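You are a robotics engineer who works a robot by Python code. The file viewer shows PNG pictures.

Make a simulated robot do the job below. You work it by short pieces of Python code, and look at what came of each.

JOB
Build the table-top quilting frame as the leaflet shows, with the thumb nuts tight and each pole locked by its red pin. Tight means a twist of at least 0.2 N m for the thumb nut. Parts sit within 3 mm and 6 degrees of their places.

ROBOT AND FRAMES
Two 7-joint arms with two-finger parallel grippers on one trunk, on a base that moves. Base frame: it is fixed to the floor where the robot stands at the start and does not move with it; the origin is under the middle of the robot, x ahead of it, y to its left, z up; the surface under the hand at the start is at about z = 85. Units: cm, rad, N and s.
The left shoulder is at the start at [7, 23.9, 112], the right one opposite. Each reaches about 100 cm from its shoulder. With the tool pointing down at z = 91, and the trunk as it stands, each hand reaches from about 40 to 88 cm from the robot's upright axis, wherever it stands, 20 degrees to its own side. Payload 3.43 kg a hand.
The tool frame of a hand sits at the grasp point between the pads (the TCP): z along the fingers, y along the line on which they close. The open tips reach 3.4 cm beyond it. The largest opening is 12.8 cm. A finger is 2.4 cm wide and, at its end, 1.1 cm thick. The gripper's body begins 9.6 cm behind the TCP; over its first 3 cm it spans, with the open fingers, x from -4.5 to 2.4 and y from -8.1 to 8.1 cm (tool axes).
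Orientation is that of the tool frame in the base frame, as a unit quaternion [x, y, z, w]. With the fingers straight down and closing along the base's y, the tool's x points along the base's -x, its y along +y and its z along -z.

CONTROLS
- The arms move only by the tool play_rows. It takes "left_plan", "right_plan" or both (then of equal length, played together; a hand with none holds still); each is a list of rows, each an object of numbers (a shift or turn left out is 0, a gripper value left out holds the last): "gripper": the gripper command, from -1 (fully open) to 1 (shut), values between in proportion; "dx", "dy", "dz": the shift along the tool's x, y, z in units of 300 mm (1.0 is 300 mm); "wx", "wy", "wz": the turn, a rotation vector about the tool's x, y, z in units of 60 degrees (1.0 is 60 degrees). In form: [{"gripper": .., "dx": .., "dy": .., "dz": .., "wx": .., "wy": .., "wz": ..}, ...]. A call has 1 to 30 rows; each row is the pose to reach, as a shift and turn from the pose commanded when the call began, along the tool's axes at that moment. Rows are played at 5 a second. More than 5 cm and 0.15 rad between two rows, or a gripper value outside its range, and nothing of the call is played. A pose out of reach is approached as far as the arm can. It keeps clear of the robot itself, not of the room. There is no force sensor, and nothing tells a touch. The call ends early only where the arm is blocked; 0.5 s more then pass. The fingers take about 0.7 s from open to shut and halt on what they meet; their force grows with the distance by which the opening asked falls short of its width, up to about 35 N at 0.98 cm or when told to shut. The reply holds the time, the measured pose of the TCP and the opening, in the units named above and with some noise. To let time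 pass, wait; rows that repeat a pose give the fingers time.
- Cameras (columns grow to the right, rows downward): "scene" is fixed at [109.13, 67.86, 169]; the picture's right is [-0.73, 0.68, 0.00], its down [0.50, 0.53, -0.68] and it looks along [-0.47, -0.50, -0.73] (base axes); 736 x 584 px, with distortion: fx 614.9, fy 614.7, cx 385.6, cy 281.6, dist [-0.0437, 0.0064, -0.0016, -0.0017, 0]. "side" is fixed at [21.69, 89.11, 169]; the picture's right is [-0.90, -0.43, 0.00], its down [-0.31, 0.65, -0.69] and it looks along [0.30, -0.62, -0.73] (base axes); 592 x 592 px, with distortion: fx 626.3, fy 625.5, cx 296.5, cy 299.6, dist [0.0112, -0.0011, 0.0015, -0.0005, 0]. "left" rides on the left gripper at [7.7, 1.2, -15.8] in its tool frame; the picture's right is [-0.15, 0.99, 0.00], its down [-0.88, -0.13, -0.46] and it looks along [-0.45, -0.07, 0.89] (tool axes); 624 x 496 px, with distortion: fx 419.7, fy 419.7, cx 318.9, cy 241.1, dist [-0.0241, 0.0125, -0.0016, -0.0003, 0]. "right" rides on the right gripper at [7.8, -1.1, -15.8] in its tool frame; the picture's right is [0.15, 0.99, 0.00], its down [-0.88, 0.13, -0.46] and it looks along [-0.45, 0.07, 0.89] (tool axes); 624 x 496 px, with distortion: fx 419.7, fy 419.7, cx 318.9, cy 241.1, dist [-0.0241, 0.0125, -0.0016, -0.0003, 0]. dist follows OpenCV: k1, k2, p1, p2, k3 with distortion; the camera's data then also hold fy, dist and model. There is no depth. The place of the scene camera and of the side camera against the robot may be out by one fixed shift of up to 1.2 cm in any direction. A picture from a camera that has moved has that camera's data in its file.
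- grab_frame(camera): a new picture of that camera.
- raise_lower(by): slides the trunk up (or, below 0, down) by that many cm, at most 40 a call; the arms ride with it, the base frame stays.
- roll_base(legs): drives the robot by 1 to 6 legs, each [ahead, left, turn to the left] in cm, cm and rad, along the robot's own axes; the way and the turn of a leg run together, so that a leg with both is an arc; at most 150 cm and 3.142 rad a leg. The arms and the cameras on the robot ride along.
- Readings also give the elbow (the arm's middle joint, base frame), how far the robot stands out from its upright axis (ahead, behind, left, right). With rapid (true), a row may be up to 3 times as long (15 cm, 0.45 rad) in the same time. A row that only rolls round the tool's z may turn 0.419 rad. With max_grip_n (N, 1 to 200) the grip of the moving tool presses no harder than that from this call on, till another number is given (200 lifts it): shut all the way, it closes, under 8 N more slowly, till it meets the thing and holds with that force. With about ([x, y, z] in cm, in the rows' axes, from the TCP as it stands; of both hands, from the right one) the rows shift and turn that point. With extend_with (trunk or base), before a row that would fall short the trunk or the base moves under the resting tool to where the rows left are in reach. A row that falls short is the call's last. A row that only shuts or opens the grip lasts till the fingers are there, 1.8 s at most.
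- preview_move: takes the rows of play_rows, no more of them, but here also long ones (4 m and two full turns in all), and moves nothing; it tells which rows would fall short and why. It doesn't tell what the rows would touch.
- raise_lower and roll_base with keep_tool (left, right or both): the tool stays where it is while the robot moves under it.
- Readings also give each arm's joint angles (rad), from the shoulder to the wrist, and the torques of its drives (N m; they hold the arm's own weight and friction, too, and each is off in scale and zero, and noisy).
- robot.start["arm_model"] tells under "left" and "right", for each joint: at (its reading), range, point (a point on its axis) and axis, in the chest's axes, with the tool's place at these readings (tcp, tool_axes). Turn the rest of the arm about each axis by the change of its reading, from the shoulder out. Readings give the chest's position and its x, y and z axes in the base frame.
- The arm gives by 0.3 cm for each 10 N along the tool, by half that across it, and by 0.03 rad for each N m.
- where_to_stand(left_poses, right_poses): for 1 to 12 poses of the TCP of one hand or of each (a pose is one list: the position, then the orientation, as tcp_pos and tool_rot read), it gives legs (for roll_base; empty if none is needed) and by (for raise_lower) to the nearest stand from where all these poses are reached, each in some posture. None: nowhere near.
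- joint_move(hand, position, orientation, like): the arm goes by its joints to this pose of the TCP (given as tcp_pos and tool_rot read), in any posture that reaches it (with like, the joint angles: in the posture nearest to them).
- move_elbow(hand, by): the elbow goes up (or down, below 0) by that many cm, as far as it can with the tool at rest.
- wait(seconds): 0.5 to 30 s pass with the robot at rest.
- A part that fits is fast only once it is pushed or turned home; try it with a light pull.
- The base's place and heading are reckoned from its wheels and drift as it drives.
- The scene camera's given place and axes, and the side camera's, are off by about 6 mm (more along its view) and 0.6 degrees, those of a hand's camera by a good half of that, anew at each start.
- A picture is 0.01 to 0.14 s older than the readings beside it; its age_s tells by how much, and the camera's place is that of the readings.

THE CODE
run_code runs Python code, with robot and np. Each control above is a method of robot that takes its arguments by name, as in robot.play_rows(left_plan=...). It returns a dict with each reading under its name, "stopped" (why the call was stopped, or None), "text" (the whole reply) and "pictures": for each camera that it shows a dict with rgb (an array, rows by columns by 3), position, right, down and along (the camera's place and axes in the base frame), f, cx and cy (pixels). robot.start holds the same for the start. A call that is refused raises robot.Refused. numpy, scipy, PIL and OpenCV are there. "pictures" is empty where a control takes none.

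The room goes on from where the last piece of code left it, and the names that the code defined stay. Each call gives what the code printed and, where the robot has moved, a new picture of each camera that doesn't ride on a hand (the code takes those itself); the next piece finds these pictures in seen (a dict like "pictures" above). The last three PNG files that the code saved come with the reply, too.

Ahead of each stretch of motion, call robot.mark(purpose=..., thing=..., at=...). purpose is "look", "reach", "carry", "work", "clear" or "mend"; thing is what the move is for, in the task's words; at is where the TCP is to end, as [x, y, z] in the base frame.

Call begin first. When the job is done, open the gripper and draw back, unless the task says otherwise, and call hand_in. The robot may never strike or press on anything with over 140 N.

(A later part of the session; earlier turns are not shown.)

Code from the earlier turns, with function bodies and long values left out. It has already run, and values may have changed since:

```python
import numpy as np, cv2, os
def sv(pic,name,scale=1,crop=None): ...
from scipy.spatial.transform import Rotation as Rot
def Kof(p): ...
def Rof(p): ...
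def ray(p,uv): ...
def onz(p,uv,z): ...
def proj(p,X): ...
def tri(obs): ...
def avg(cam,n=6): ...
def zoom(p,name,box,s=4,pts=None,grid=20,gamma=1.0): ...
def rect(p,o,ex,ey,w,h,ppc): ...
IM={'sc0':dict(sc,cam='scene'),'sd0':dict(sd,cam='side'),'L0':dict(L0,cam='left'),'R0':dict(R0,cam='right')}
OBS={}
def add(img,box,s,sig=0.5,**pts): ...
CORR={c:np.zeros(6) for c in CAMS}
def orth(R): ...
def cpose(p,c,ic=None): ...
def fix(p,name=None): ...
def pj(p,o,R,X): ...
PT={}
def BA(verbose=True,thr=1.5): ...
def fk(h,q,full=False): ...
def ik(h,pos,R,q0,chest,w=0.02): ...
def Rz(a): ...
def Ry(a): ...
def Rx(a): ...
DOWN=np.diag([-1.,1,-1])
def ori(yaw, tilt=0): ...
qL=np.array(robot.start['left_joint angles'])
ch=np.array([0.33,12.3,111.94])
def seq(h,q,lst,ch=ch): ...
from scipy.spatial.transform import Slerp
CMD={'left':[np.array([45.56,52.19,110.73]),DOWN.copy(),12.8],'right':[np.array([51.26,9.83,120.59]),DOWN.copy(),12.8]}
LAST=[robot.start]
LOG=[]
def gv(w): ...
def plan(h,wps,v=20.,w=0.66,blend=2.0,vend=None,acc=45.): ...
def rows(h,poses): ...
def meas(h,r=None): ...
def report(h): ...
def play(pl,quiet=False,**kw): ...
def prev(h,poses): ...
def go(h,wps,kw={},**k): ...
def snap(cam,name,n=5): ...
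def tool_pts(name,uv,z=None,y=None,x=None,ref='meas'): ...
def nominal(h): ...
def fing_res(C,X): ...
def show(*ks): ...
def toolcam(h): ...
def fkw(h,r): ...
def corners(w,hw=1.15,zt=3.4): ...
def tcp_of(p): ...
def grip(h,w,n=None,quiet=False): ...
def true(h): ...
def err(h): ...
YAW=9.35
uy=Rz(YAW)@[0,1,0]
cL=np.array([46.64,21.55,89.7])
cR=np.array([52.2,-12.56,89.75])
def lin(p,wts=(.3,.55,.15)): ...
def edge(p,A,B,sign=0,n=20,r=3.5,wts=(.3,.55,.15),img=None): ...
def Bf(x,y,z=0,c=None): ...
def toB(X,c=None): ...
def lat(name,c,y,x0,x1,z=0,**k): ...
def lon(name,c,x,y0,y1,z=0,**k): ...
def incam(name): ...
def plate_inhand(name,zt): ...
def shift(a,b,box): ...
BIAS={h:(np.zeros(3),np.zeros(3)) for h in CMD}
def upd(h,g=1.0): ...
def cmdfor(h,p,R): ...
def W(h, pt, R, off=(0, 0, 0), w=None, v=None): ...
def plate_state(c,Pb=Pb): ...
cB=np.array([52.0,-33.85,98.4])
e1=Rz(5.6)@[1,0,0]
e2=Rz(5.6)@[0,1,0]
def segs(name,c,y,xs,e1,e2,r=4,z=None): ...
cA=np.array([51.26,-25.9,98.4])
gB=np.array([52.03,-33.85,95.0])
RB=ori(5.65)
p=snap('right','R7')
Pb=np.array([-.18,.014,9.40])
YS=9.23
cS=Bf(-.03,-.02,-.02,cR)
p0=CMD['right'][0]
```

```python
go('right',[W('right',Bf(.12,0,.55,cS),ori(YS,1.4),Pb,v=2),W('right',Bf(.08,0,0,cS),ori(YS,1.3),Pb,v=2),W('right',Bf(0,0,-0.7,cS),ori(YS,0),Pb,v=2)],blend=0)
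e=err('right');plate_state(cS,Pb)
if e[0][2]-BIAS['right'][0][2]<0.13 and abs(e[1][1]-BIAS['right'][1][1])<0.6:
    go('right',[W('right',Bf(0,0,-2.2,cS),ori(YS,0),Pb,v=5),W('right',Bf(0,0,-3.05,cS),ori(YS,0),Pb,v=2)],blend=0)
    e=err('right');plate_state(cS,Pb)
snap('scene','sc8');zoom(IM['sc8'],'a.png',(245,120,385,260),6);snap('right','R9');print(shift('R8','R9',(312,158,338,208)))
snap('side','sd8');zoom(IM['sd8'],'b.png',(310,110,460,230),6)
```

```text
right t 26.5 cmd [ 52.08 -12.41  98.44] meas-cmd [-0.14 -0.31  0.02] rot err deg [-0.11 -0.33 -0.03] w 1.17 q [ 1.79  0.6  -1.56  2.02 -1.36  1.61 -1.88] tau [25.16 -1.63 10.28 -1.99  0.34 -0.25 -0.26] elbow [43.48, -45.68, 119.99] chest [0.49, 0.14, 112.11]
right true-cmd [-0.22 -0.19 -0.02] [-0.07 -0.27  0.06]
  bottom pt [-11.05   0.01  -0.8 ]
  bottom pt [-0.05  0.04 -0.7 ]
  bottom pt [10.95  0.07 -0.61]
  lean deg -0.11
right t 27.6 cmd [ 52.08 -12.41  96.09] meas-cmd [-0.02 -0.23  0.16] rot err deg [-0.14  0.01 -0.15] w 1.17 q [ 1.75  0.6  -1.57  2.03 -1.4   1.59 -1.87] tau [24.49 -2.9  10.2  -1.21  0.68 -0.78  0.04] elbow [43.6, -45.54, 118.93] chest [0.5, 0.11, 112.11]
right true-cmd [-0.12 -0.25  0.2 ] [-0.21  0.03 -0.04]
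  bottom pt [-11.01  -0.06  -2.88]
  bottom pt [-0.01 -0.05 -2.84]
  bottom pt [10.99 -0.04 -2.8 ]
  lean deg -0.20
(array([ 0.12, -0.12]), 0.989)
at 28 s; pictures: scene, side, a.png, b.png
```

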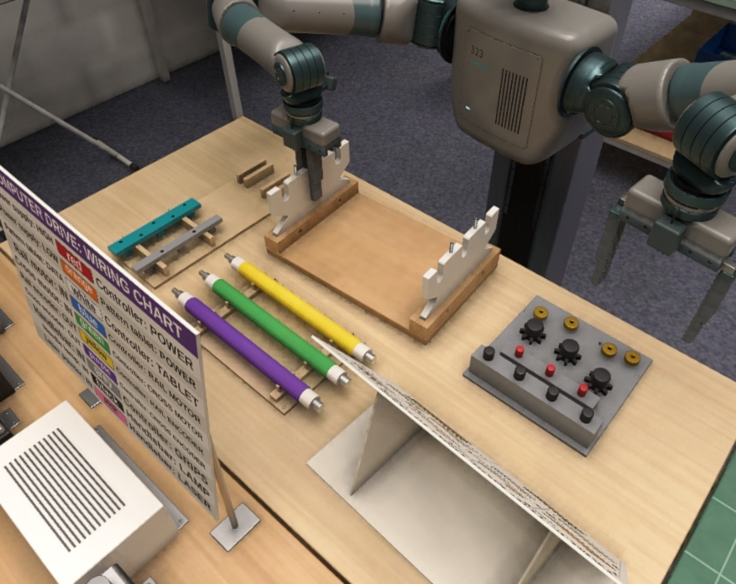

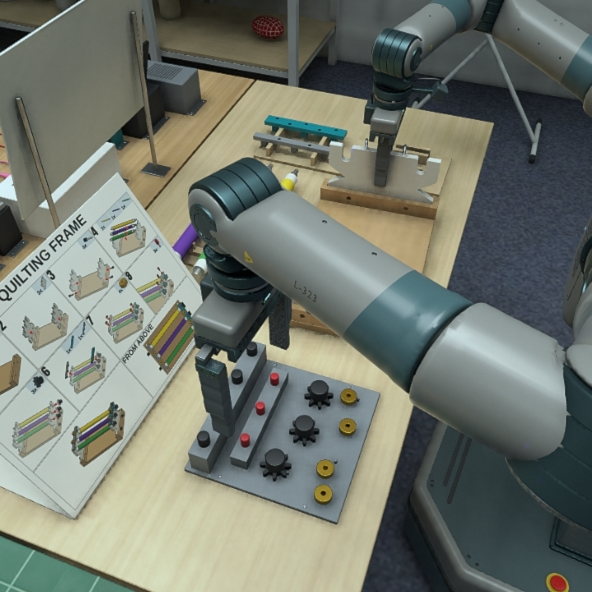

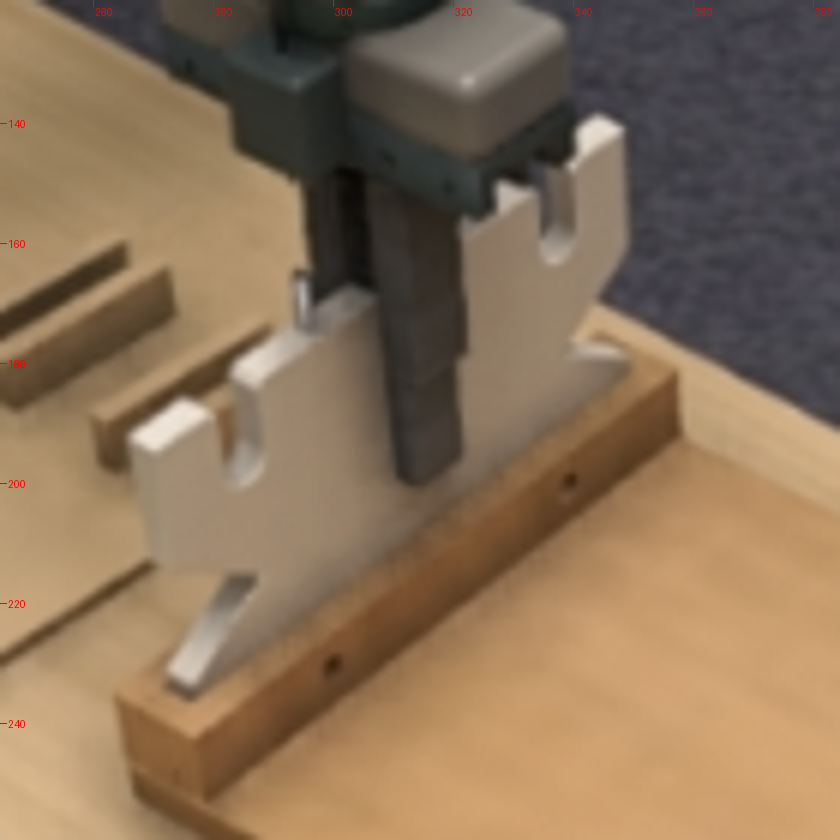

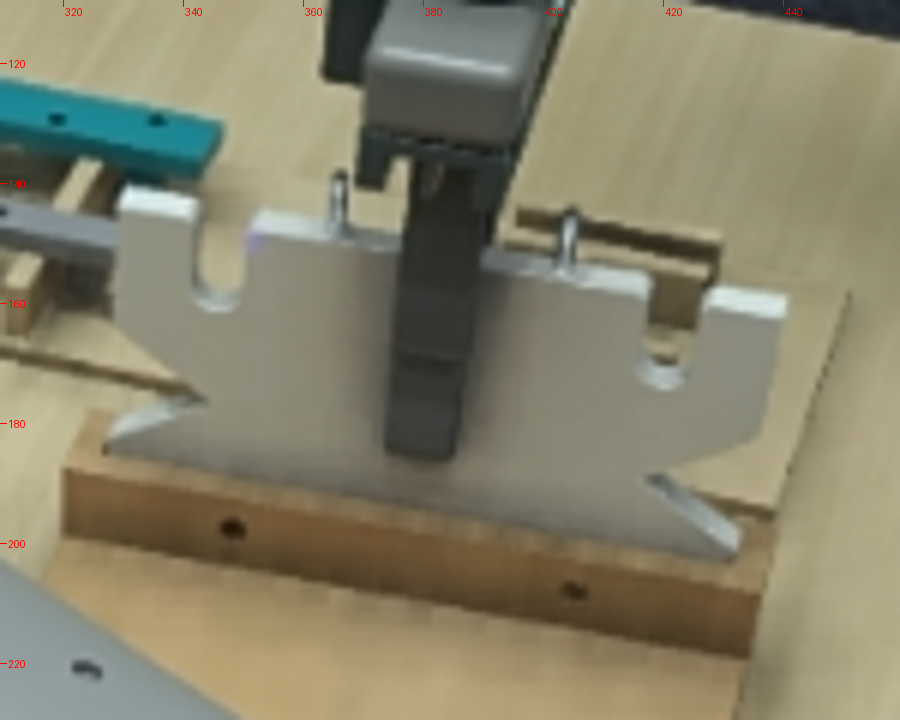

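```python
add('R4',(440,240),6,bkNm=(322,508),bkFm=(250,660),rbNm=(566,192),rbFm=(491,340))
add('L0',(0,0),3.2,bkNp=(1158,618),bkFp=(1178,708),rbNm=(498,596),rbNp=(1038,463),rbFp=(1057,547))
add('sd0',(175,290),4.5,bkNp=(143,757),bkFp=(60,733),bkNm=(409,247),rbNp=(320,768),rbFp=(247,745),rbNm=(510,372))
add('sc0',(400,230),4.5,bkFm=(321,565),bkNm=(367,516),bkFp=(875,917),rbFp=(872,806),rbFm=(452,549))
add('R5',(0,0),1.5,p1=(696,501),p2=(803,519),p3=(906,536),r1=(776,410),r2=(881,430),k1=(807,263),n1=(813,151),scNm=(742,146),scFm=(648,385),trNm=(772,25),sig=.8)
BA();show('p1','p2','p3','p4','bkNm','bkFm','bkNp','bkFp','r1','r2','r3','rbNm','rbFm','rbNp','rbFp','LoF','RoN','RoF','k1','k2','k3')
ch=np.array([.4,.2,112.05]);qL=np.array(LAST[0]['left_joint angles'])
def tcp_at(G,R,d=2.7): return np.array(G,float)-d*R[:,2]
def chain(h,q,wps,ch,n=8):
    P0=None
    for nm,p,R in wps:
        p=np.array(p,float)
        if P0 is not None:
            sl=Slerp([0,1],Rot.from_matrix([R0_,R]));worst=0
            for t in np.linspace(0,1,n+1)[1:]:
                q,e=ik(h,P0+(p-P0)*t,sl(t).as_matrix(),q,ch,w=.05);worst=max(worst,e)
        else: q,worst=ik(h,p,R,q,ch)
        pts=fk(h,q,True)[2]+ch
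        print('%-8s worst %.2f'%(nm,worst),q,'elbow',pts[3].round(0),'wrist',pts[5].round(0));P0,R0_=p,R
    return q
for ph in(5,-25):
  for sg in(-1,):
    Rp=ori(sg*180+ph,-55);Ri=ori(-80.7,35)
    chain('left',qL,[('start',CMD['left'][0],DOWN),('mid',(47,53,105),ori(sg*90,-20)),('pick',tcp_at((54,53.4,90.8),Rp),Rp),('up',tcp_at((54,53.4,98),Rp),Rp),('pre',tcp_at((39.5,28.5,88.5),Ri),Ri),('pre2',tcp_at((51.3,30.5,88.5),Ri),Ri),('in',tcp_at((52,25.2,88.5),Ri),Ri)],ch);print()
Rp=ori(30,45);Ri=ori(99.3,-45)
chain('left',qL,[('start',CMD['left'][0],DOWN),('pick',tcp_at((54,53.4,90.8),Rp),Rp),('up',tcp_at((54,53.4,98),Rp),Rp),('pre',tcp_at((39.5,28.5,88.5),Ri),Ri),('pre2',tcp_at((51.3,30.5,88.5),Ri),Ri)],ch)
```

```text
scene [1.08 0.06 0.62] [0.77 0.16 0.23] +- [0.22 0.27 0.12] [0.13 0.11 0.09]
side [-0.31  0.72 -0.35] [-0.04 -0.03 -0.2 ] +- [0.24 0.2  0.19] [0.1  0.13 0.11]
left [ 0.14  0.08 -0.  ] [0.26 0.37 0.06] +- [0.06 0.06 0.05] [0.15 0.14 0.08]
right [0.51 0.11 0.33] [ 0.18  0.19 -0.22] +- [0.04 0.04 0.05] [0.09 0.08 0.06]
sc0 rms 0.31 [('yE', [1.7, 0.1])] 
sd0 rms 0.19 [] 
L0 rms 0.20 [] (array([-0., -0., -0.]), array([0.01, 0.  , 0.01]))
R0 rms 0.30 [] (array([-0.01,  0.01,  0.  ]), array([-0.02, -0.02, -0.  ]))
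R1 rms 0.18 [] (array([ 0.03, -0.02,  0.01]), array([0.02, 0.03, 0.01]))
R2 rms 0.16 [] (array([-0.02,  0.02, -0.  ]), array([-0.01, -0.01, -0.01]))
R4 rms 0.16 [] (array([-0.02,  0.  ,  0.02]), array([-0.  , -0.04,  0.  ]))
R5 rms 0.60 [] (array([ 0.02, -0.  , -0.03]), array([0.01, 0.03, 0.01]))
p1 [55.54 36.18 91.49]
p2 [54.94 41.94 91.53]
p3 [54.32 47.7  91.49]
p4 [53.85 53.46 91.5 ]
bkNm [54.36 33.76 89.65]
bkFm [57.25 34.11 89.66]
bkNp [52.11 55.57 89.85]
bkFp [55.03 55.91 89.78]
r1 [50.32 38.56 89.5 ]
r2 [49.75 44.32 89.5 ]
r3 [49.12 50.09 89.55]
rbNm [49.28 35.82 87.67]
rbFm [51.91 36.1  87.69]
rbNp [47.54 52.71 88.15]
rbFp [50.16 52.95 87.89]
LoF [52.2  24.42 88.45]
Traceback (most recent call last):
  File "code27", line 7, in <module>
    BA();show('p1','p2','p3','p4','bkNm','bkFm','bkNp','bkFp','r1','r2','r3','rbNm','rbFm','rbNp','rbFp','LoF','RoN','RoF','k1','k2','k3')
         ~~~~^^^^^^^^^^^^^^^^^^^^^^^^^^^^^^^^^^^^^^^^^^^^^^^^^^^^^^^^^^^^^^^^^^^^^^^^^^^^^^^^^^^^^^^^^^^^^^^^^^^^^^^^^^^^^^^^^^^^^^^^^^^^^
  File "code12", line 24, in show
    for k in ks:print(k,PT[k])
                        ~~^^^
KeyError: 'RoN'
at 28 s; pictures: none, as the robot has not moved
```

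```python
ch=np.array([.4,.2,112.05]);qL=np.array(LAST[0]['left_joint angles'])
def tcp_at(G,R,d=2.7): return np.array(G,float)-d*R[:,2]
def chain(h,q,wps,ch,n=8):
    P0=None
    for nm,p,R in wps:
        p=np.array(p,float)
        if P0 is not None:
            sl=Slerp([0,1],Rot.from_matrix([R0_,R]));worst=0
            for t in np.linspace(0,1,n+1)[1:]:
                q,e=ik(h,P0+(p-P0)*t,sl(t).as_matrix(),q,ch,w=.05);worst=max(worst,e)
        else: q,worst=ik(h,p,R,q,ch)
        pts=fk(h,q,True)[2]+ch
        print('%-8s worst %.2f'%(nm,worst),q,'elbow',pts[3].round(0),'wrist',pts[5].round(0));P0,R0_=p,R
    return q
for ph in(5,-25):
  for sg in(-1,):
    Rp=ori(sg*180+ph,-55);Ri=ori(-80.7,35)
    chain('left',qL,[('start',CMD['left'][0],DOWN),('mid',(47,53,105),ori(sg*90,-20)),('pick',tcp_at((54,53.4,90.8),Rp),Rp),('up',tcp_at((54,53.4,98),Rp),Rp),('pre',tcp_at((39.5,28.5,88.5),Ri),Ri),('pre2',tcp_at((51.3,30.5,88.5),Ri),Ri),('in',tcp_at((52,25.2,88.5),Ri),Ri)],ch);print()
Rp=ori(30,45);Ri=ori(99.3,-45)
chain('left',qL,[('start',CMD['left'][0],DOWN),('pick',tcp_at((54,53.4,90.8),Rp),Rp),('up',tcp_at((54,53.4,98),Rp),Rp),('pre',tcp_at((39.5,28.5,88.5),Ri),Ri),('pre2',tcp_at((51.3,30.5,88.5),Ri),Ri)],ch)
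def onplane(p,uv,c,n):
    d=ray(p,uv);o=p['position'];r=o+d*(((np.array(c)-o)@n)/(d@n))[:,None];return r[0] if np.ndim(uv)==1 else r
for k,c,s in(('RoN',cR,-1),('RoF',cR,-1),('LoN',cL,1),('LoF',cL,1),('RiN',cR,1),('RiF',cR,1)):
    for i,o in OBS[k].items():print(k,i,toB(onplane(fix(i),o[:2],Bf(0,s*1.9,0,c),uy),c))
```

```text
start    worst 0.00 [-0.12  2.1   0.23  1.82  2.11 -1.53  0.33] elbow [ 13.  60. 134.] wrist [ 46.  52. 134.]
mid      worst 0.00 [-0.3   2.16  0.29  1.99  1.77 -1.48 -0.99] elbow [ 17.  59. 135.] wrist [ 47.  45. 127.]
pick     worst 0.00 [ 0.23  1.87 -0.7   2.3   0.24 -0.59 -1.5 ] elbow [  7.  65. 123.] wrist [ 33.  52. 106.]
up       worst 0.00 [ 0.25  2.02 -0.6   2.32  0.48 -0.51 -1.58] elbow [  5.  63. 129.] wrist [ 33.  52. 113.]
pre      worst 0.00 [-0.37  1.8   0.14  2.37  2.   -0.76 -0.8 ] elbow [ 14.  65. 121.] wrist [ 37.  43. 110.]
pre2     worst 0.00 [-0.79  2.01  0.49  2.01  2.32 -0.75 -1.1 ] elbow [ 23.  62. 124.] wrist [ 49.  45. 110.]
in       worst 0.00 [-0.86  2.12  0.54  2.06  2.3  -0.63 -0.99] elbow [ 27.  60. 126.] wrist [ 50.  40. 110.]

start    worst 0.00 [-0.12  2.1   0.23  1.82  2.11 -1.53  0.33] elbow [ 13.  60. 134.] wrist [ 46.  52. 134.]
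mid      worst 0.00 [-0.3   2.16  0.29  1.99  1.77 -1.48 -0.99] elbow [ 17.  59. 135.] wrist [ 47.  45. 127.]
pick     worst 0.00 [ 0.1   1.96 -0.72  1.99  0.49  0.21 -2.03] elbow [  8.  64. 127.] wrist [ 34.  63. 106.]
up       worst 0.00 [ 0.18  2.08 -0.69  2.    0.21  0.27 -1.65] elbow [  6.  62. 131.] wrist [ 34.  62. 113.]
pre      worst 0.00 [-0.43  2.37 -0.23  2.37  0.04  0.33  1.15] elbow [ 22.  54. 138.] wrist [ 37.  43. 110.]
pre2     worst 0.00 [-0.68  2.16  0.24  2.01 -0.55  0.62  1.79] elbow [ 25.  59. 129.] wrist [ 49.  45. 110.]
in       worst 0.00 [-0.76  2.23  0.36  2.06 -0.61  0.53  1.94] elbow [ 28.  57. 130.] wrist [ 50.  40. 110.]

start    worst 0.00 [-0.12  2.1   0.23  1.82  2.11 -1.53  0.33] elbow [ 13.  60. 134.] wrist [ 46.  52. 134.]
pick     worst 0.00 [-0.41  1.82  0.15  2.34  0.71 -1.18  1.68] elbow [ 14.  65. 121.] wrist [ 38.  44. 109.]
up       worst 0.00 [-0.16  1.89  0.07  2.33  0.92 -1.18  1.58] elbow [ 12.  64. 125.] wrist [ 38.  44. 117.]
pre      worst 0.00 [-0.32  1.48  0.21  2.31  2.01 -0.97  2.27] elbow [  9.  67. 108.] wrist [ 36.  47. 107.]
pre2     worst 0.00 [-0.85  1.92  0.51  1.96  2.51 -0.74  1.8 ] elbow [ 21.  64. 121.] wrist [ 48.  49. 107.]
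RoN R2 [-6.09 -1.9  -1.32]
RoF R2 [ 5.93 -1.9  -1.37]
LoN sc0 [-5.86  1.9  -1.18]
LoF L0 [ 5.97  1.9  -1.31]
LoF sc0 [ 6.01  1.9  -1.07]
LoF sd0 [ 5.98  1.9  -1.31]
RiN sc0 [-5.95  1.9  -1.1 ]
RiN sd0 [-5.99  1.9  -1.29]
RiN R0 [-5.91  1.9  -1.21]
RiF sc0 [ 6.05  1.9  -1.16]
RiF sd0 [ 6.01  1.9  -1.26]
RiF R0 [ 5.89  1.9  -1.  ]
at 28 s; pictures: none, as the robot has not moved
```

```python
AL=55;PH=15
Rp=ori(-180+PH,-AL)
aT=np.array([-np.sin(np.radians(AL)),0,np.cos(np.radians(AL))])   # peg axis (toward tip) in the tool frame
print(Rp@aT)
Gt=np.array([-1.17,0,3.4])-aT*1.5     # centre of the head's top face in the tool frame
hv=PT['p4']+[-2.5,-.7,6.5]
robot.mark(purpose='reach',thing='black peg',at=list(map(float,PT['p4']-Rp@Gt)))
pl=plan('left',[((47,52.5,106),ori(-90,-22),7),W('left',hv,Rp,Gt,w=3.6)],blend=4)
prev('left',pl);play({'left':pl});upd('left')
snap('left','L10');zoom(IM['L10'],'a.png',(0,0,624,400),2,pts=proj(fix('L10'),[PT[k] for k in['p2','p3','p4','r2','r3','bkFp','bkNp','rbFp']]),grid=50)
```

```text
[ 0.  0. -1.]
26 rows; every row is in reach
left t 33.4 cmd [49.3  52.22 99.41] meas-cmd [-0.04 -0.05 -0.07] rot err deg [-0.15  0.09 -0.05] w 3.67 q [-0.2   1.14  0.58  2.46  0.81 -1.48 -2.34] tau [ 6.66 18.51  7.71 -0.08 -0.68  0.6  -0.07] elbow [6.27, 63.81, 95.5] chest [0.38, 0.12, 112.16]
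left true-cmd [ 0.19 -0.25  0.03] [-0.07  0.01  0.12]
at 33 s; pictures: scene, side, a.png
```

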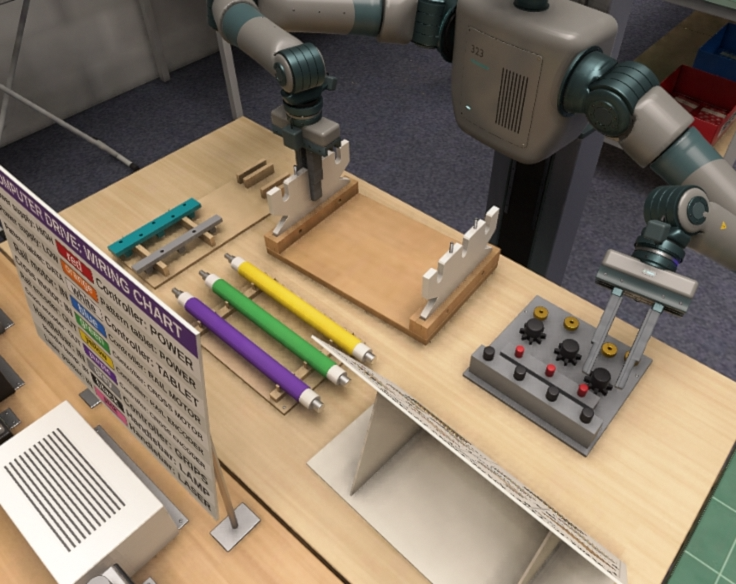

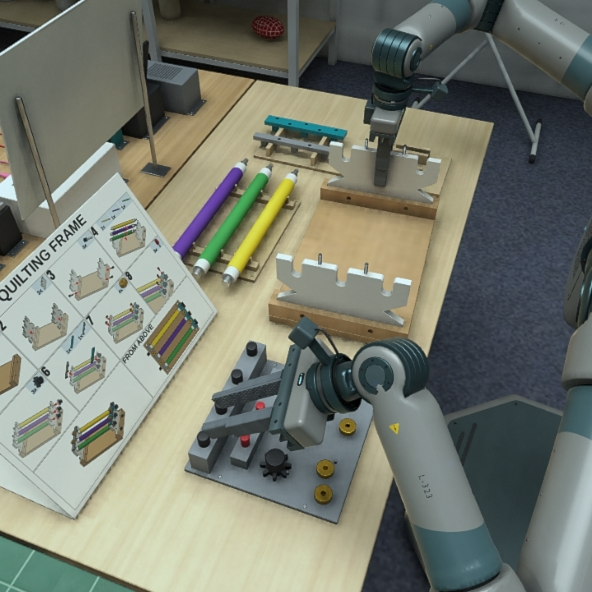

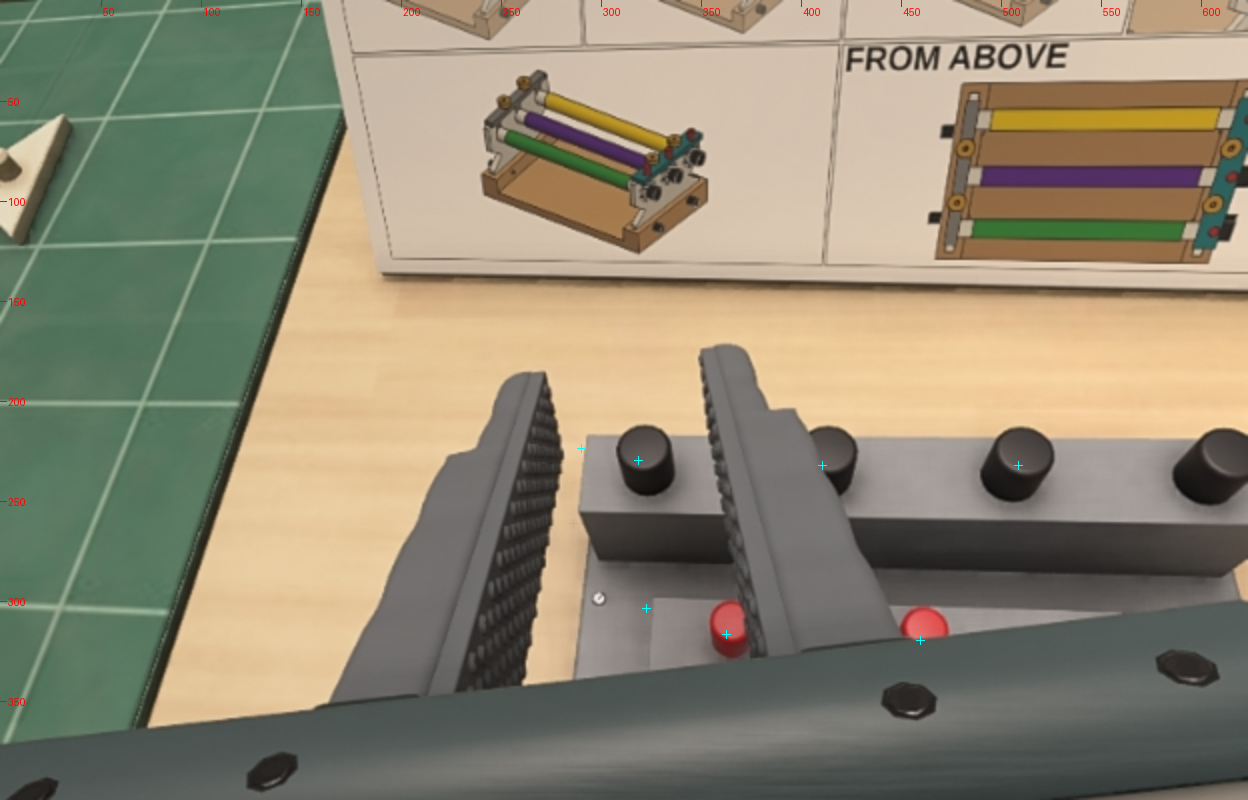

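```python
for h,c0 in(('left',np.array([7.7,1.2,-15.8])),('right',np.array([7.8,-1.1,-15.8]))):
    for n,p in IM.items():
        if p['cam']==h and 'meas' in p:
            P_,R_=p['meas'];Rt=tcp_of(p)[1];d=p['position']-(P_+Rt@c0);print(n,'world',d,'tool',d@Rt)
snap('side','sd10');snap('scene','sc10')
zoom(IM['L10'],'a.png',(280,200,480,340),6);zoom(IM['L10'],'b.png',(470,200,624,310),6)
zoom(IM['sd10'],'c.png',(180,235,430,350),5)
```

```text
L0 world [ 0.03 -0.12  0.14] tool [-0.03 -0.12 -0.14]
L2 world [ 0.11 -0.13  0.05] tool [-0.11 -0.13 -0.05]
L4 world [ 0.11 -0.13  0.06] tool [-0.11 -0.13 -0.06]
L6 world [ 0.22 -0.1   0.04] tool [-0.22 -0.1  -0.04]
L10 world [ 0.08 -0.12  0.09] tool [ 0.11  0.13 -0.01]
R0 world [ 0.18 -0.19  0.06] tool [-0.18 -0.19 -0.06]
R1 world [ 0.24 -0.12  0.09] tool [-0.23 -0.15 -0.1 ]
R2 world [ 0.19 -0.06  0.15] tool [-0.18 -0.08 -0.15]
R3 world [ 0.19 -0.05  0.14] tool [-0.19 -0.07 -0.14]
R4 world [ 0.23 -0.11  0.03] tool [-0.21 -0.15 -0.03]
R5 world [ 0.2  -0.22  0.13] tool [-0.16 -0.25 -0.12]
R6 world [ 0.09 -0.12  0.06] tool [-0.07 -0.13 -0.06]
R7 world [ 0.16 -0.11  0.1 ] tool [-0.15 -0.13 -0.1 ]
R8 world [ 0.19 -0.18  0.04] tool [-0.16 -0.2  -0.04]
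R9 world [ 0.11 -0.12  0.14] tool [-0.09 -0.13 -0.14]
at 33 s; pictures: a.png, b.png, c.png
```

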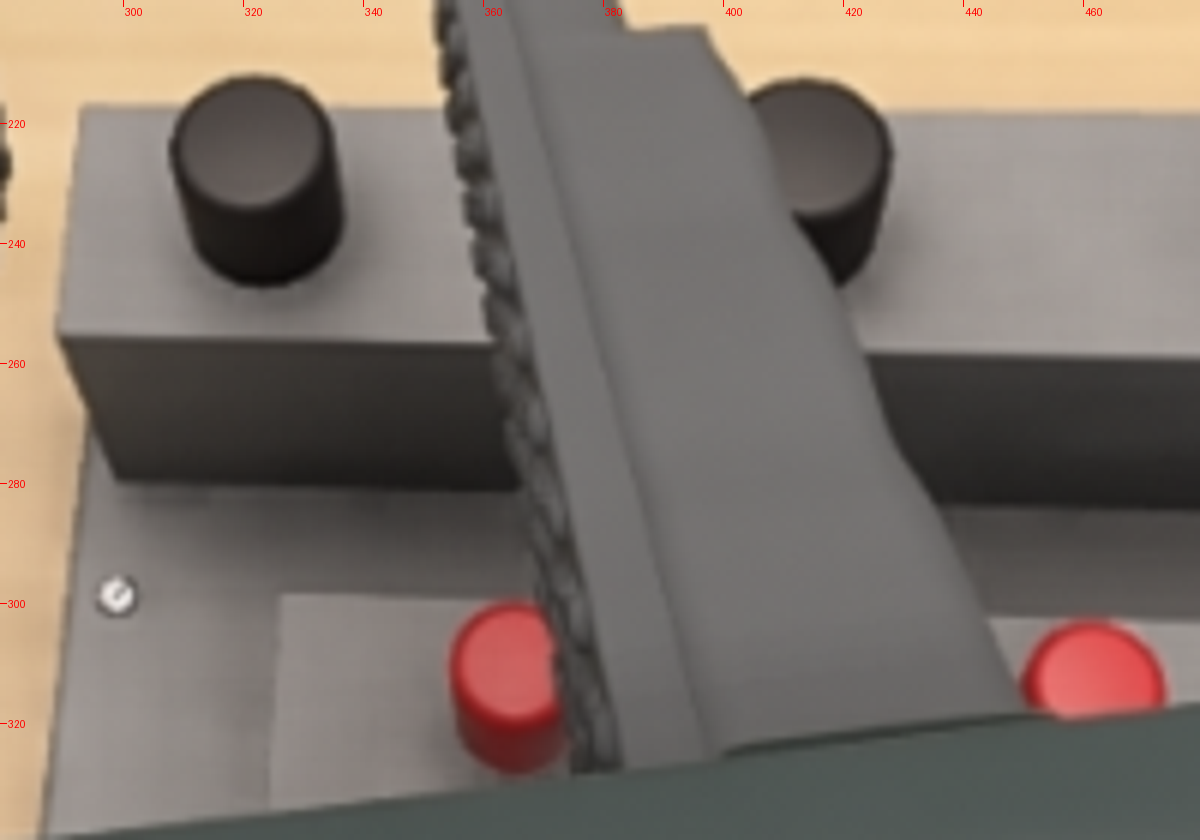

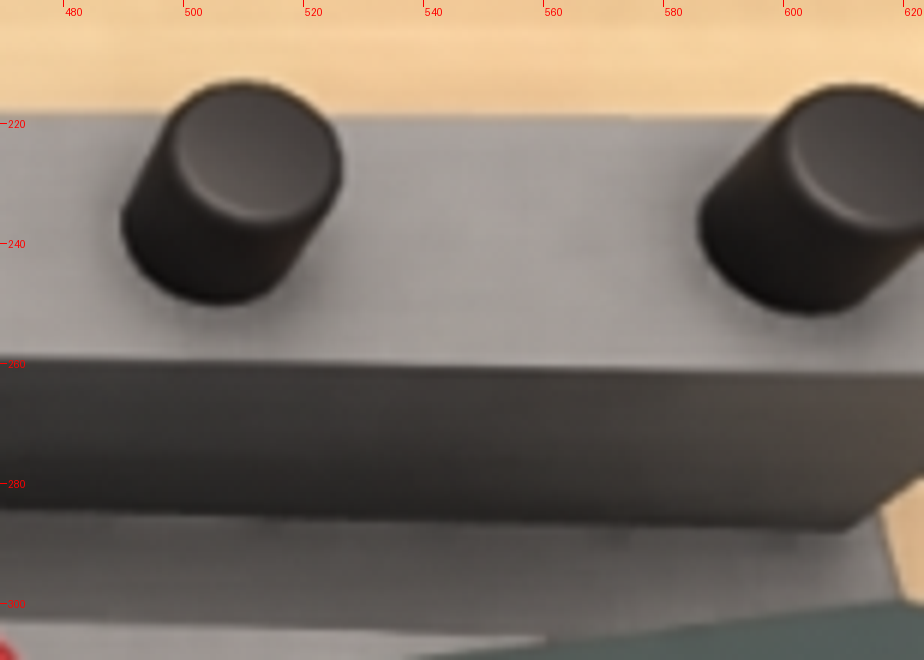

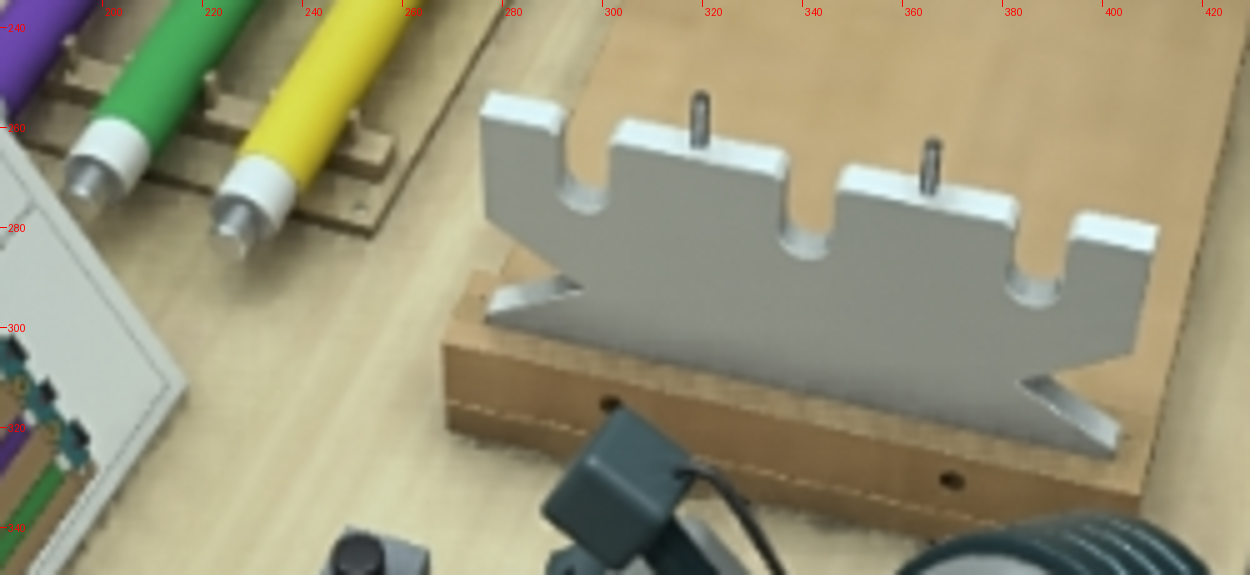

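```python
NOM={h:nominal(h)[0] for h in CMD}
NOM['left']['position']=np.array([7.7,1.2,-15.8]);NOM['right']['position']=np.array([7.75,-1.1,-15.8])
add('L10',(280,200),6,p4=(252,145),p3=(808,150),bkFp=(80,105),bkNp=(57,335),scFp=(117,595),rbFp=(280,594),r3=(513,660),r2=(1093,682))
add('L10',(470,200),6,p2=(256,154),p1=(871,160))
add('sd10',(180,235),5,LoN=(951,480),LtFp=(443,343),LtNp=(1139,494),yE=(231,235),gE=(85,187),LstF=(701,96),LstN=(934,143))
add('sc7',(395,195),6,LstF=(342,286),LstN=(489,141))
OBS['LoF'].pop('sd0');add('sd10',(180,235),5,LoF=(611,404))
IM['R5']['cam']='right'
BA(thr=1.2);print(fing_res(CORR,PT)*.7)
show('p1','p2','p3','p4','bkNm','bkFm','bkNp','bkFp','r1','r2','r3','LoF','LoN','k1','k2','k3','LstF','LstN','RsFm','RsFp','RsNm','RsNp','LsFm','LsFp','LsNm','LsNp','trNm','trFp','trNp')
upd('left');upd('right')
```

```text
scene [ 0.86 -0.24  0.42] [0.63 0.15 0.31] +- [0.22 0.24 0.1 ] [0.12 0.11 0.08]
side [-0.27  0.51 -0.45] [-0.04 -0.13 -0.1 ] +- [0.22 0.19 0.14] [0.1  0.12 0.09]
left [ 0.02  0.1  -0.07] [-0.04  0.42  0.1 ] +- [0.05 0.05 0.04] [0.1  0.1  0.07]
right [0.34 0.25 0.3 ] [ 0.12  0.18 -0.18] +- [0.04 0.03 0.05] [0.08 0.08 0.06]
sc0 rms 0.33 [('yE', [1.9, -0.1])] 
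sd0 rms 0.21 [] 
L0 rms 0.22 [] (array([ 0.01,  0.  , -0.01]), array([0.  , 0.01, 0.01]))
R0 rms 0.34 [] (array([-0.  ,  0.01, -0.  ]), array([-0.02, -0.01, -0.  ]))
R1 rms 0.18 [] (array([ 0.03, -0.03,  0.  ]), array([0.03, 0.03, 0.01]))
R2 rms 0.15 [] (array([-0.02,  0.02,  0.  ]), array([-0.01, -0.01, -0.01]))
R4 rms 0.15 [] (array([-0.02,  0.  ,  0.02]), array([-0.  , -0.04, -0.  ]))
R5 rms 0.63 [('scFm', [-0.1, -1.2]), ('p2', [0.0, 1.3])] (array([ 0.02, -0.  , -0.02]), array([0.  , 0.03, 0.01]))
sc7 rms 0.03 [] 
L10 rms 0.19 [] (array([0.01, 0.01, 0.  ]), array([-0.01,  0.01, -0.  ]))
sd10 rms 0.46 [] 
[ 0.01  0.15  0.13  0.87  0.45 -0.78 -0.51 -0.49  0.05 -0.56  0.06  0.73 -0.78 -0.62 -0.03 -0.11]
p1 [55.73 36.04 91.62]
p2 [55.15 41.81 91.66]
p3 [54.55 47.59 91.63]
p4 [54.04 53.37 91.61]
bkNm [54.56 33.64 89.76]
bkFm [57.45 33.98 89.78]
bkNp [52.33 55.48 89.93]
bkFp [55.25 55.82 89.92]
r1 [50.52 38.45 89.6 ]
r2 [49.94 44.24 89.59]
r3 [49.33 50.02 89.71]
LoF [52.41 24.31 88.57]
LoN [40.65 22.32 88.48]
k1 [43.62 36.56 88.4 ]
k2 [42.97 43.4  88.47]
k3 [44.29 50.37 88.53]
LstF [ 50.41  22.15 101.97]
LstN [ 42.98  20.93 101.96]
RsFm [ 63.39 -11.49  89.83]
RsFp [ 63.13 -10.36  89.92]
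RsNm [ 41.57 -15.06  89.85]
RsNp [ 41.34 -13.88  89.86]
LsFm [57.82 22.66 89.75]
LsFp [57.65 23.77 89.77]
LsNm [35.96 19.07 89.67]
LsNp [35.77 20.27 89.77]
trNm [35.2  31.29 85.23]
trFp [56.16 56.32 85.26]
trNp [32.9  54.04 85.18]
left true-cmd [ 0.04 -0.17  0.02] [-0.07  0.02  0.1 ]
right true-cmd [ 0.06 -0.36  0.29] [-0.23  0.04 -0.1 ]
at 33 s; pictures: none, as the robot has not moved
```

```python
g4=np.array([54.04,53.37,91.63])
go('left',[W('left',g4+[-.3,-.1,2.2],Rp,Gt,w=3.2,v=12),W('left',g4,Rp,Gt,v=5)],blend=.8);upd('left')
t=true('left');print('head top in tool',(g4-t[0])@t[1],Gt)
snap('left','L11');zoom(IM['L11'],'a.png',(230,140,410,300),6,pts=np.r_[[proj(fix('L11'),g4)],proj(toolcam('left'),corners(3.2))])
snap('side','sd11');zoom(IM['sd11'],'b.png',(170,360,290,490),7)
```

```text
left t 35.0 cmd [51.96 52.99 93.02] meas-cmd [-0.01 -0.03  0.13] rot err deg [ 0.08 -0.26  0.06] w 3.22 q [-0.21  1.07  0.42  2.38  0.64 -1.34 -2.38] tau [ 7.67 18.7   7.26  2.05 -0.67  0.2  -0.09] elbow [5.92, 62.12, 92.17] chest [0.43, 0.15, 111.97]
left true-cmd [0.1  0.02 0.23] [ 0.11 -0.31  0.16]
head top in tool [-0.19  0.17  2.57] [0.06 0.   2.54]
at 35 s; pictures: scene, side, a.png, b.png
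```

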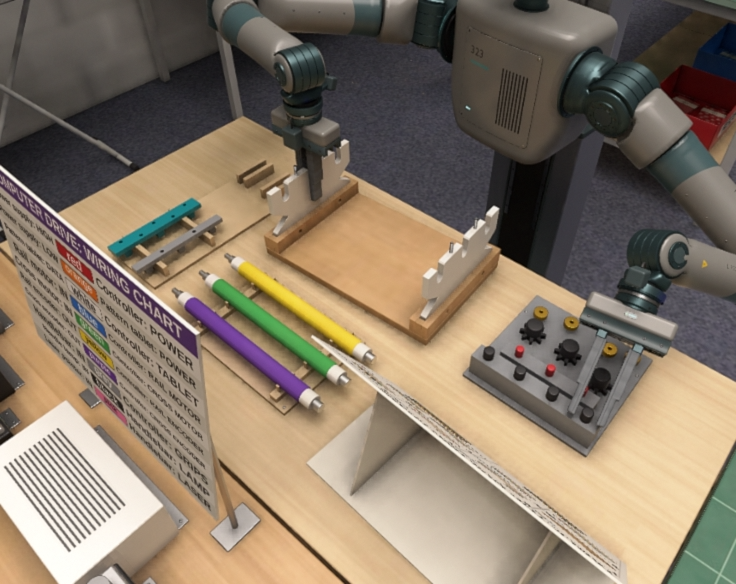

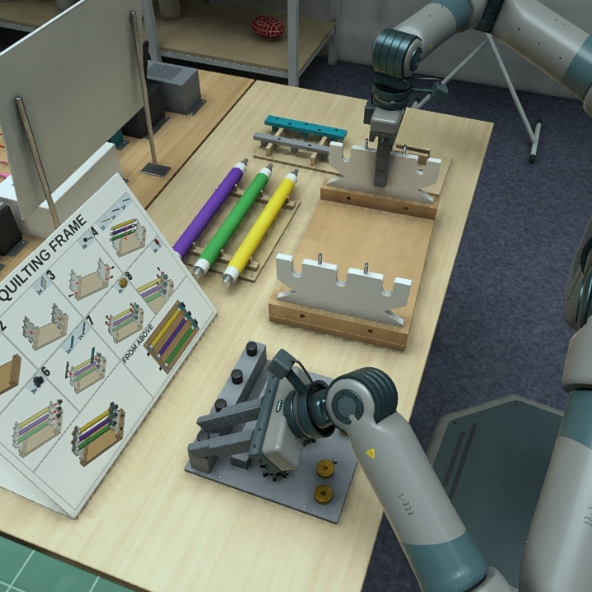

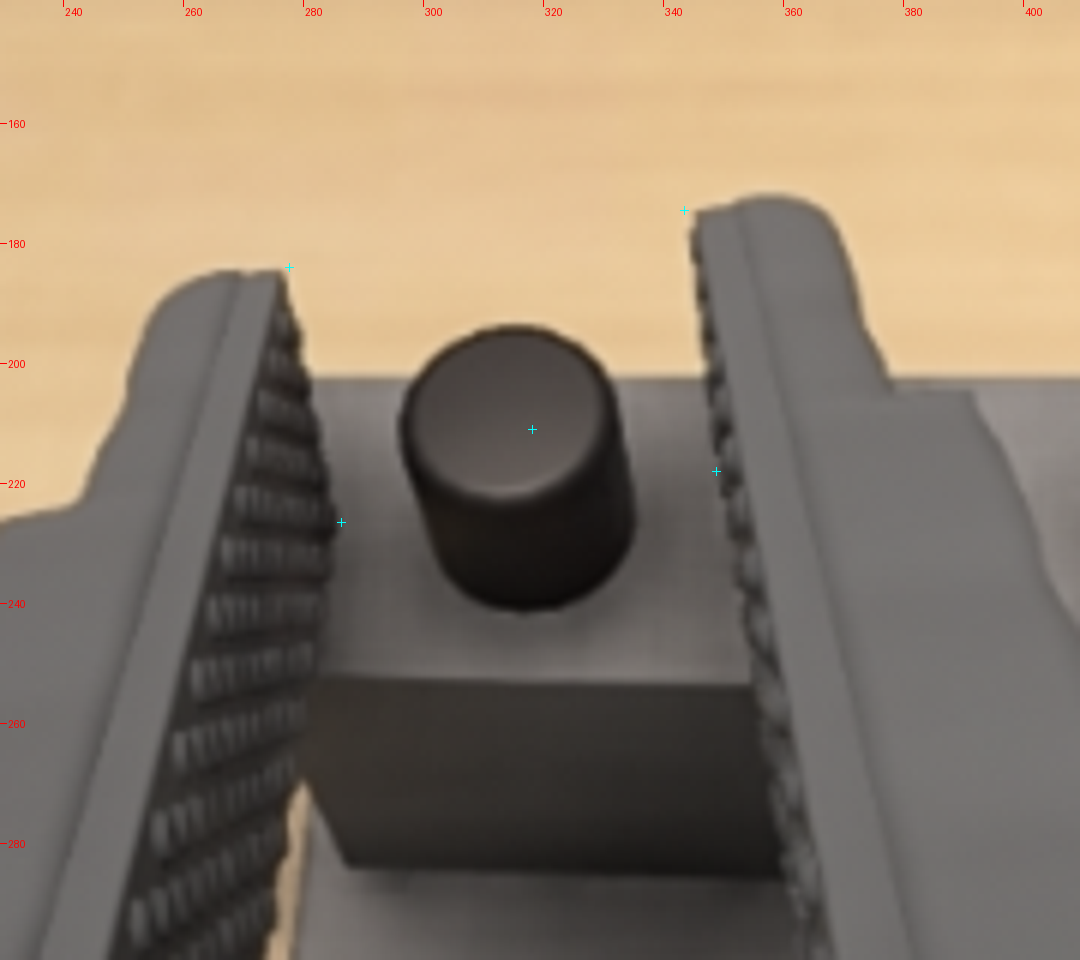

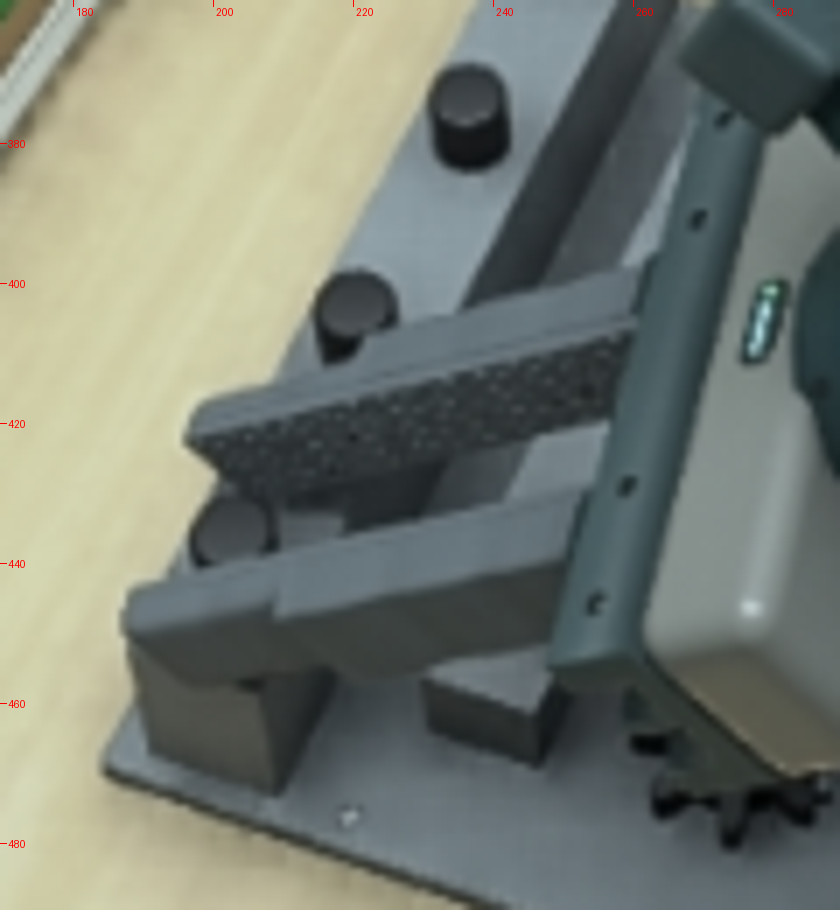

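```python
for n in['L10','L11']:
    p=IM[n];print(n,p['position'],p['age_s'],p['meas'][0],p['cmd'][0])
for i in range(3):
    r=robot.grab_frame(camera='left')['pictures']['left'];print(r['position'],r['along'],r['age_s'])
ks=['p1','p2','p3','p4','r2','r3','bkFp','bkNp','rbFp','scFp']
zoom(IM['L11'],'a.png',(0,0,624,400),2,pts=proj(fix('L11'),[PT[k] for k in ks]),grid=50)
zoom(IM['L11'],'b.png',(400,170,624,320),5,pts=proj(fix('L11'),[PT[k] for k in ks]))
for l in LOG[-2:]:
    r=l[1];p,R=fkw('left',r);print(p-r['left_tcp_pos'],r['chest axes'])
```

```text
L10 [ 41.43  48.69 114.81] 0.037 [49.26 52.17 99.34] [49.3  52.22 99.41]
L11 [ 44.05  49.59 108.56] 0.04 [51.95 52.96 93.15] [51.96 52.99 93.02]
[ 44.05  49.59 108.56] [ 0.44  0.19 -0.88] 0.04
[ 44.05  49.59 108.56] [ 0.44  0.19 -0.88] 0.04
[ 44.05  49.59 108.56] [ 0.44  0.19 -0.88] 0.04
[-0.32 -0.21  0.45] [[1.0, 0.0, -0.0033], [0.0, 1.0, -0.0007], [0.0033, 0.0007, 1.0]]
[-0.28 -0.2   0.26] [[1.0, 0.0, -0.0034], [0.0, 1.0, -0.0007], [0.0034, 0.0007, 1.0]]
at 35 s; pictures: a.png, b.png
```

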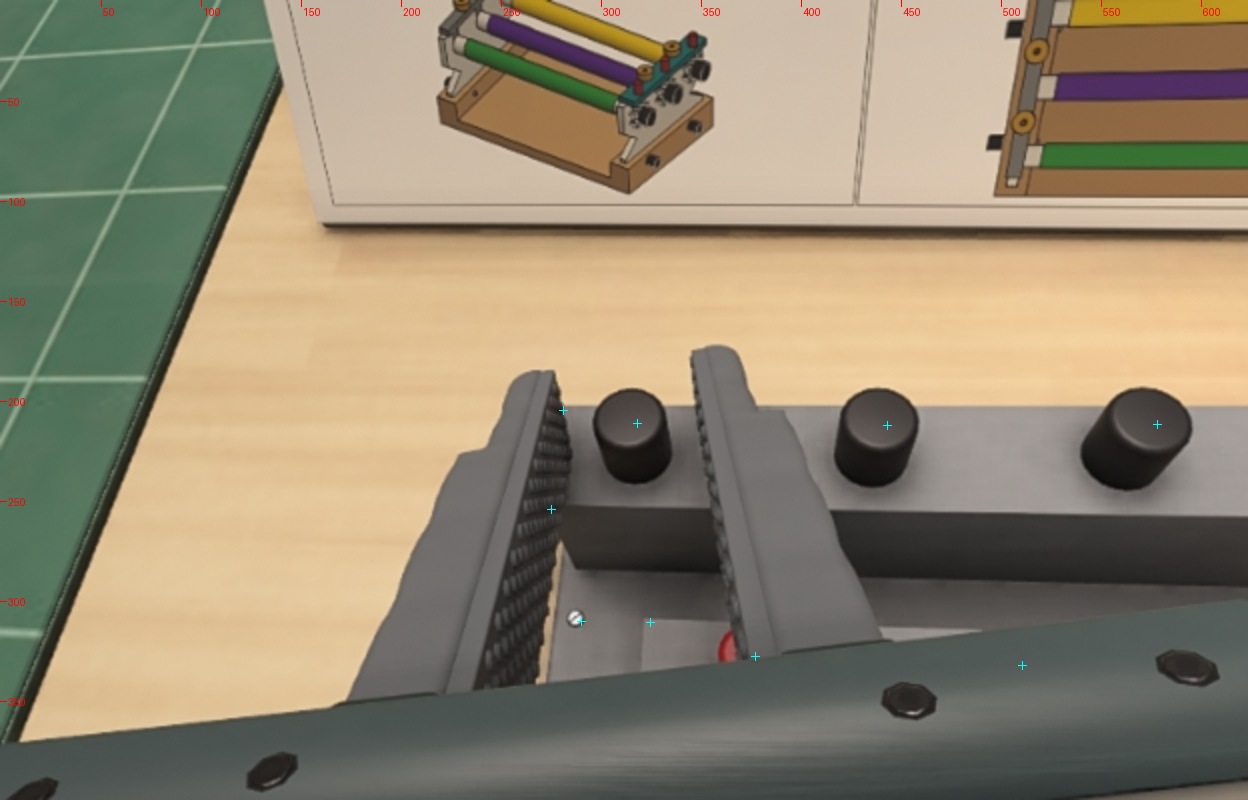

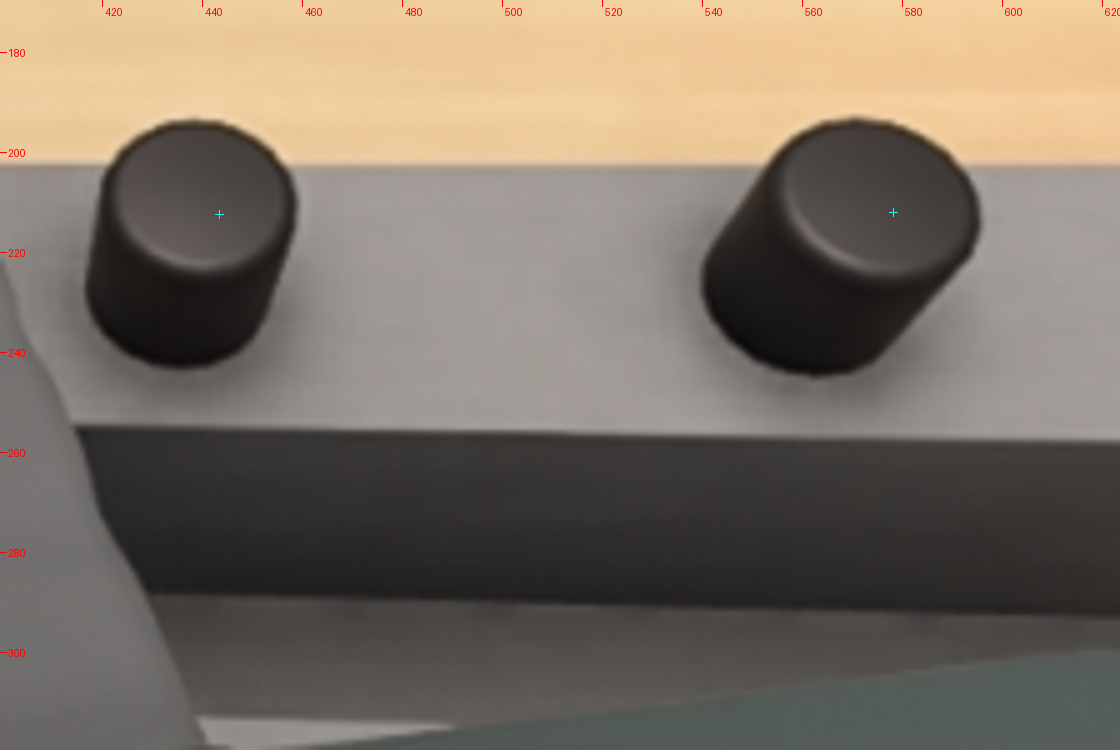

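```python
add('L11',(230,140),6,p4=(508,414));add('L11',(400,170),5,p3=(200,196),p2=(879,201));add('L11',(0,0),2,scFp=(575,619),rbFp=(642,618),sig=.7)
ISIG=np.array([.07]*3+[.001]*3)
BA(thr=1.3)
cL=np.mean([PT[k] for k in('LsFm','LsFp','LsNm','LsNp')],0);cR=np.mean([PT[k] for k in('RsFm','RsFp','RsNm','RsNp')],0);print(cL,cR,toB(PT['LoF']),toB(PT['LoN']))
BIAS['left']=(np.array([.1,-.12,.15]),np.zeros(3))
grip('left',0)
snap('left','L12');zoom(IM['L12'],'b.png',(230,140,410,300),5)
robot.mark(purpose='carry',thing='black peg',at=[40.5,25.6,90.5])
Ri=ori(YAW-90,90-AL);print(Ri@aT,-uy)
hN=Bf(-6,1.9,-1.28);hF=Bf(6,1.9,-1.28)
p0=CMD['left'][0]
pl=plan('left',[(p0+[0,0,7.5],None,0,10),W('left',hN+7.3*uy+[0,0,6.5],Ri,Gt),W('left',hN+7.3*uy,Ri,Gt,v=10)],blend=1.2)
prev('left',pl);play({'left':pl});err('left')
snap('left','L13');sv(IM['L13'],'a.png',2)
```

```text
scene [ 0.97 -0.32  0.32] [0.58 0.1  0.33] +- [0.24 0.26 0.13] [0.13 0.12 0.09]
side [-0.2   0.56 -0.54] [-0.01 -0.19 -0.07] +- [0.25 0.21 0.16] [0.11 0.14 0.1 ]
left [ 0.05  0.13 -0.05] [0.03 0.36 0.07] +- [0.05 0.06 0.05] [0.14 0.13 0.08]
right [0.34 0.21 0.28] [-0.01  0.19 -0.23] +- [0.05 0.05 0.05] [0.13 0.11 0.07]
sc0 rms 0.33 [('yE', [1.9, -0.1])] 
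sd0 rms 0.21 [] 
L0 rms 0.22 [] (array([ 0.07,  0.04, -0.03]), array([-0.  ,  0.04,  0.02]))
R0 rms 0.33 [] (array([ 0.01,  0.01, -0.03]), array([-0.02, -0.  ,  0.01]))
R1 rms 0.16 [] (array([ 0.05, -0.05,  0.01]), array([0.01, 0.01, 0.  ]))
R2 rms 0.14 [] (array([-0.04,  0.06,  0.02]), array([-0.01,  0.  , -0.02]))
R4 rms 0.13 [] (array([-0.02,  0.01,  0.07]), array([ 0.  , -0.03, -0.  ]))
R5 rms 0.57 [('scFm', [-0.1, -1.4])] (array([ 0.02,  0.01, -0.08]), array([0.  , 0.02, 0.03]))
sc7 rms 0.03 [] 
L10 rms 0.19 [] (array([-0.02,  0.  , -0.01]), array([-0.  , -0.01, -0.  ]))
sd10 rms 0.46 [] 
L11 rms 0.24 [] (array([0.12, 0.09, 0.04]), array([-0.02,  0.03, -0.  ]))
[46.83 21.46 89.73] [ 52.39 -12.69  89.86] [ 6.    1.93 -1.15] [-5.94  1.87 -1.27]
left t 35.6 cmd [51.96 52.99 93.02] meas-cmd [-0.07 -0.09  0.15] rot err deg [ 0.05 -0.42  0.17] w 1.64 q [-0.21  1.06  0.42  2.38  0.64 -1.34 -2.38] tau [ 7.11 18.15  5.97  1.13 -0.31  0.02 -0.09] elbow [5.56, 61.66, 92.28] chest [0.4, 0.12, 111.97]
[ 0.16 -0.99 -0.  ] [ 0.16 -0.99 -0.  ]
24 rows; every row is in reach
left t 41.7 cmd [39.09 31.08 90.41] meas-cmd [-0.18 -0.19  0.02] rot err deg [-0.17 -0.01 -0.17] w 1.64 q [ 0.28  1.5  -0.29  2.37  1.88 -1.1  -0.67] tau [ 9.56 19.15  8.25  0.21  0.36  0.49 -0.08] elbow [10.92, 66.67, 109.01] chest [0.47, -0.01, 111.73]
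left true-cmd [-0.07 -0.1   0.14] [-0.11  0.06 -0.02]
at 42 s; pictures: scene, side, b.png, a.png
```

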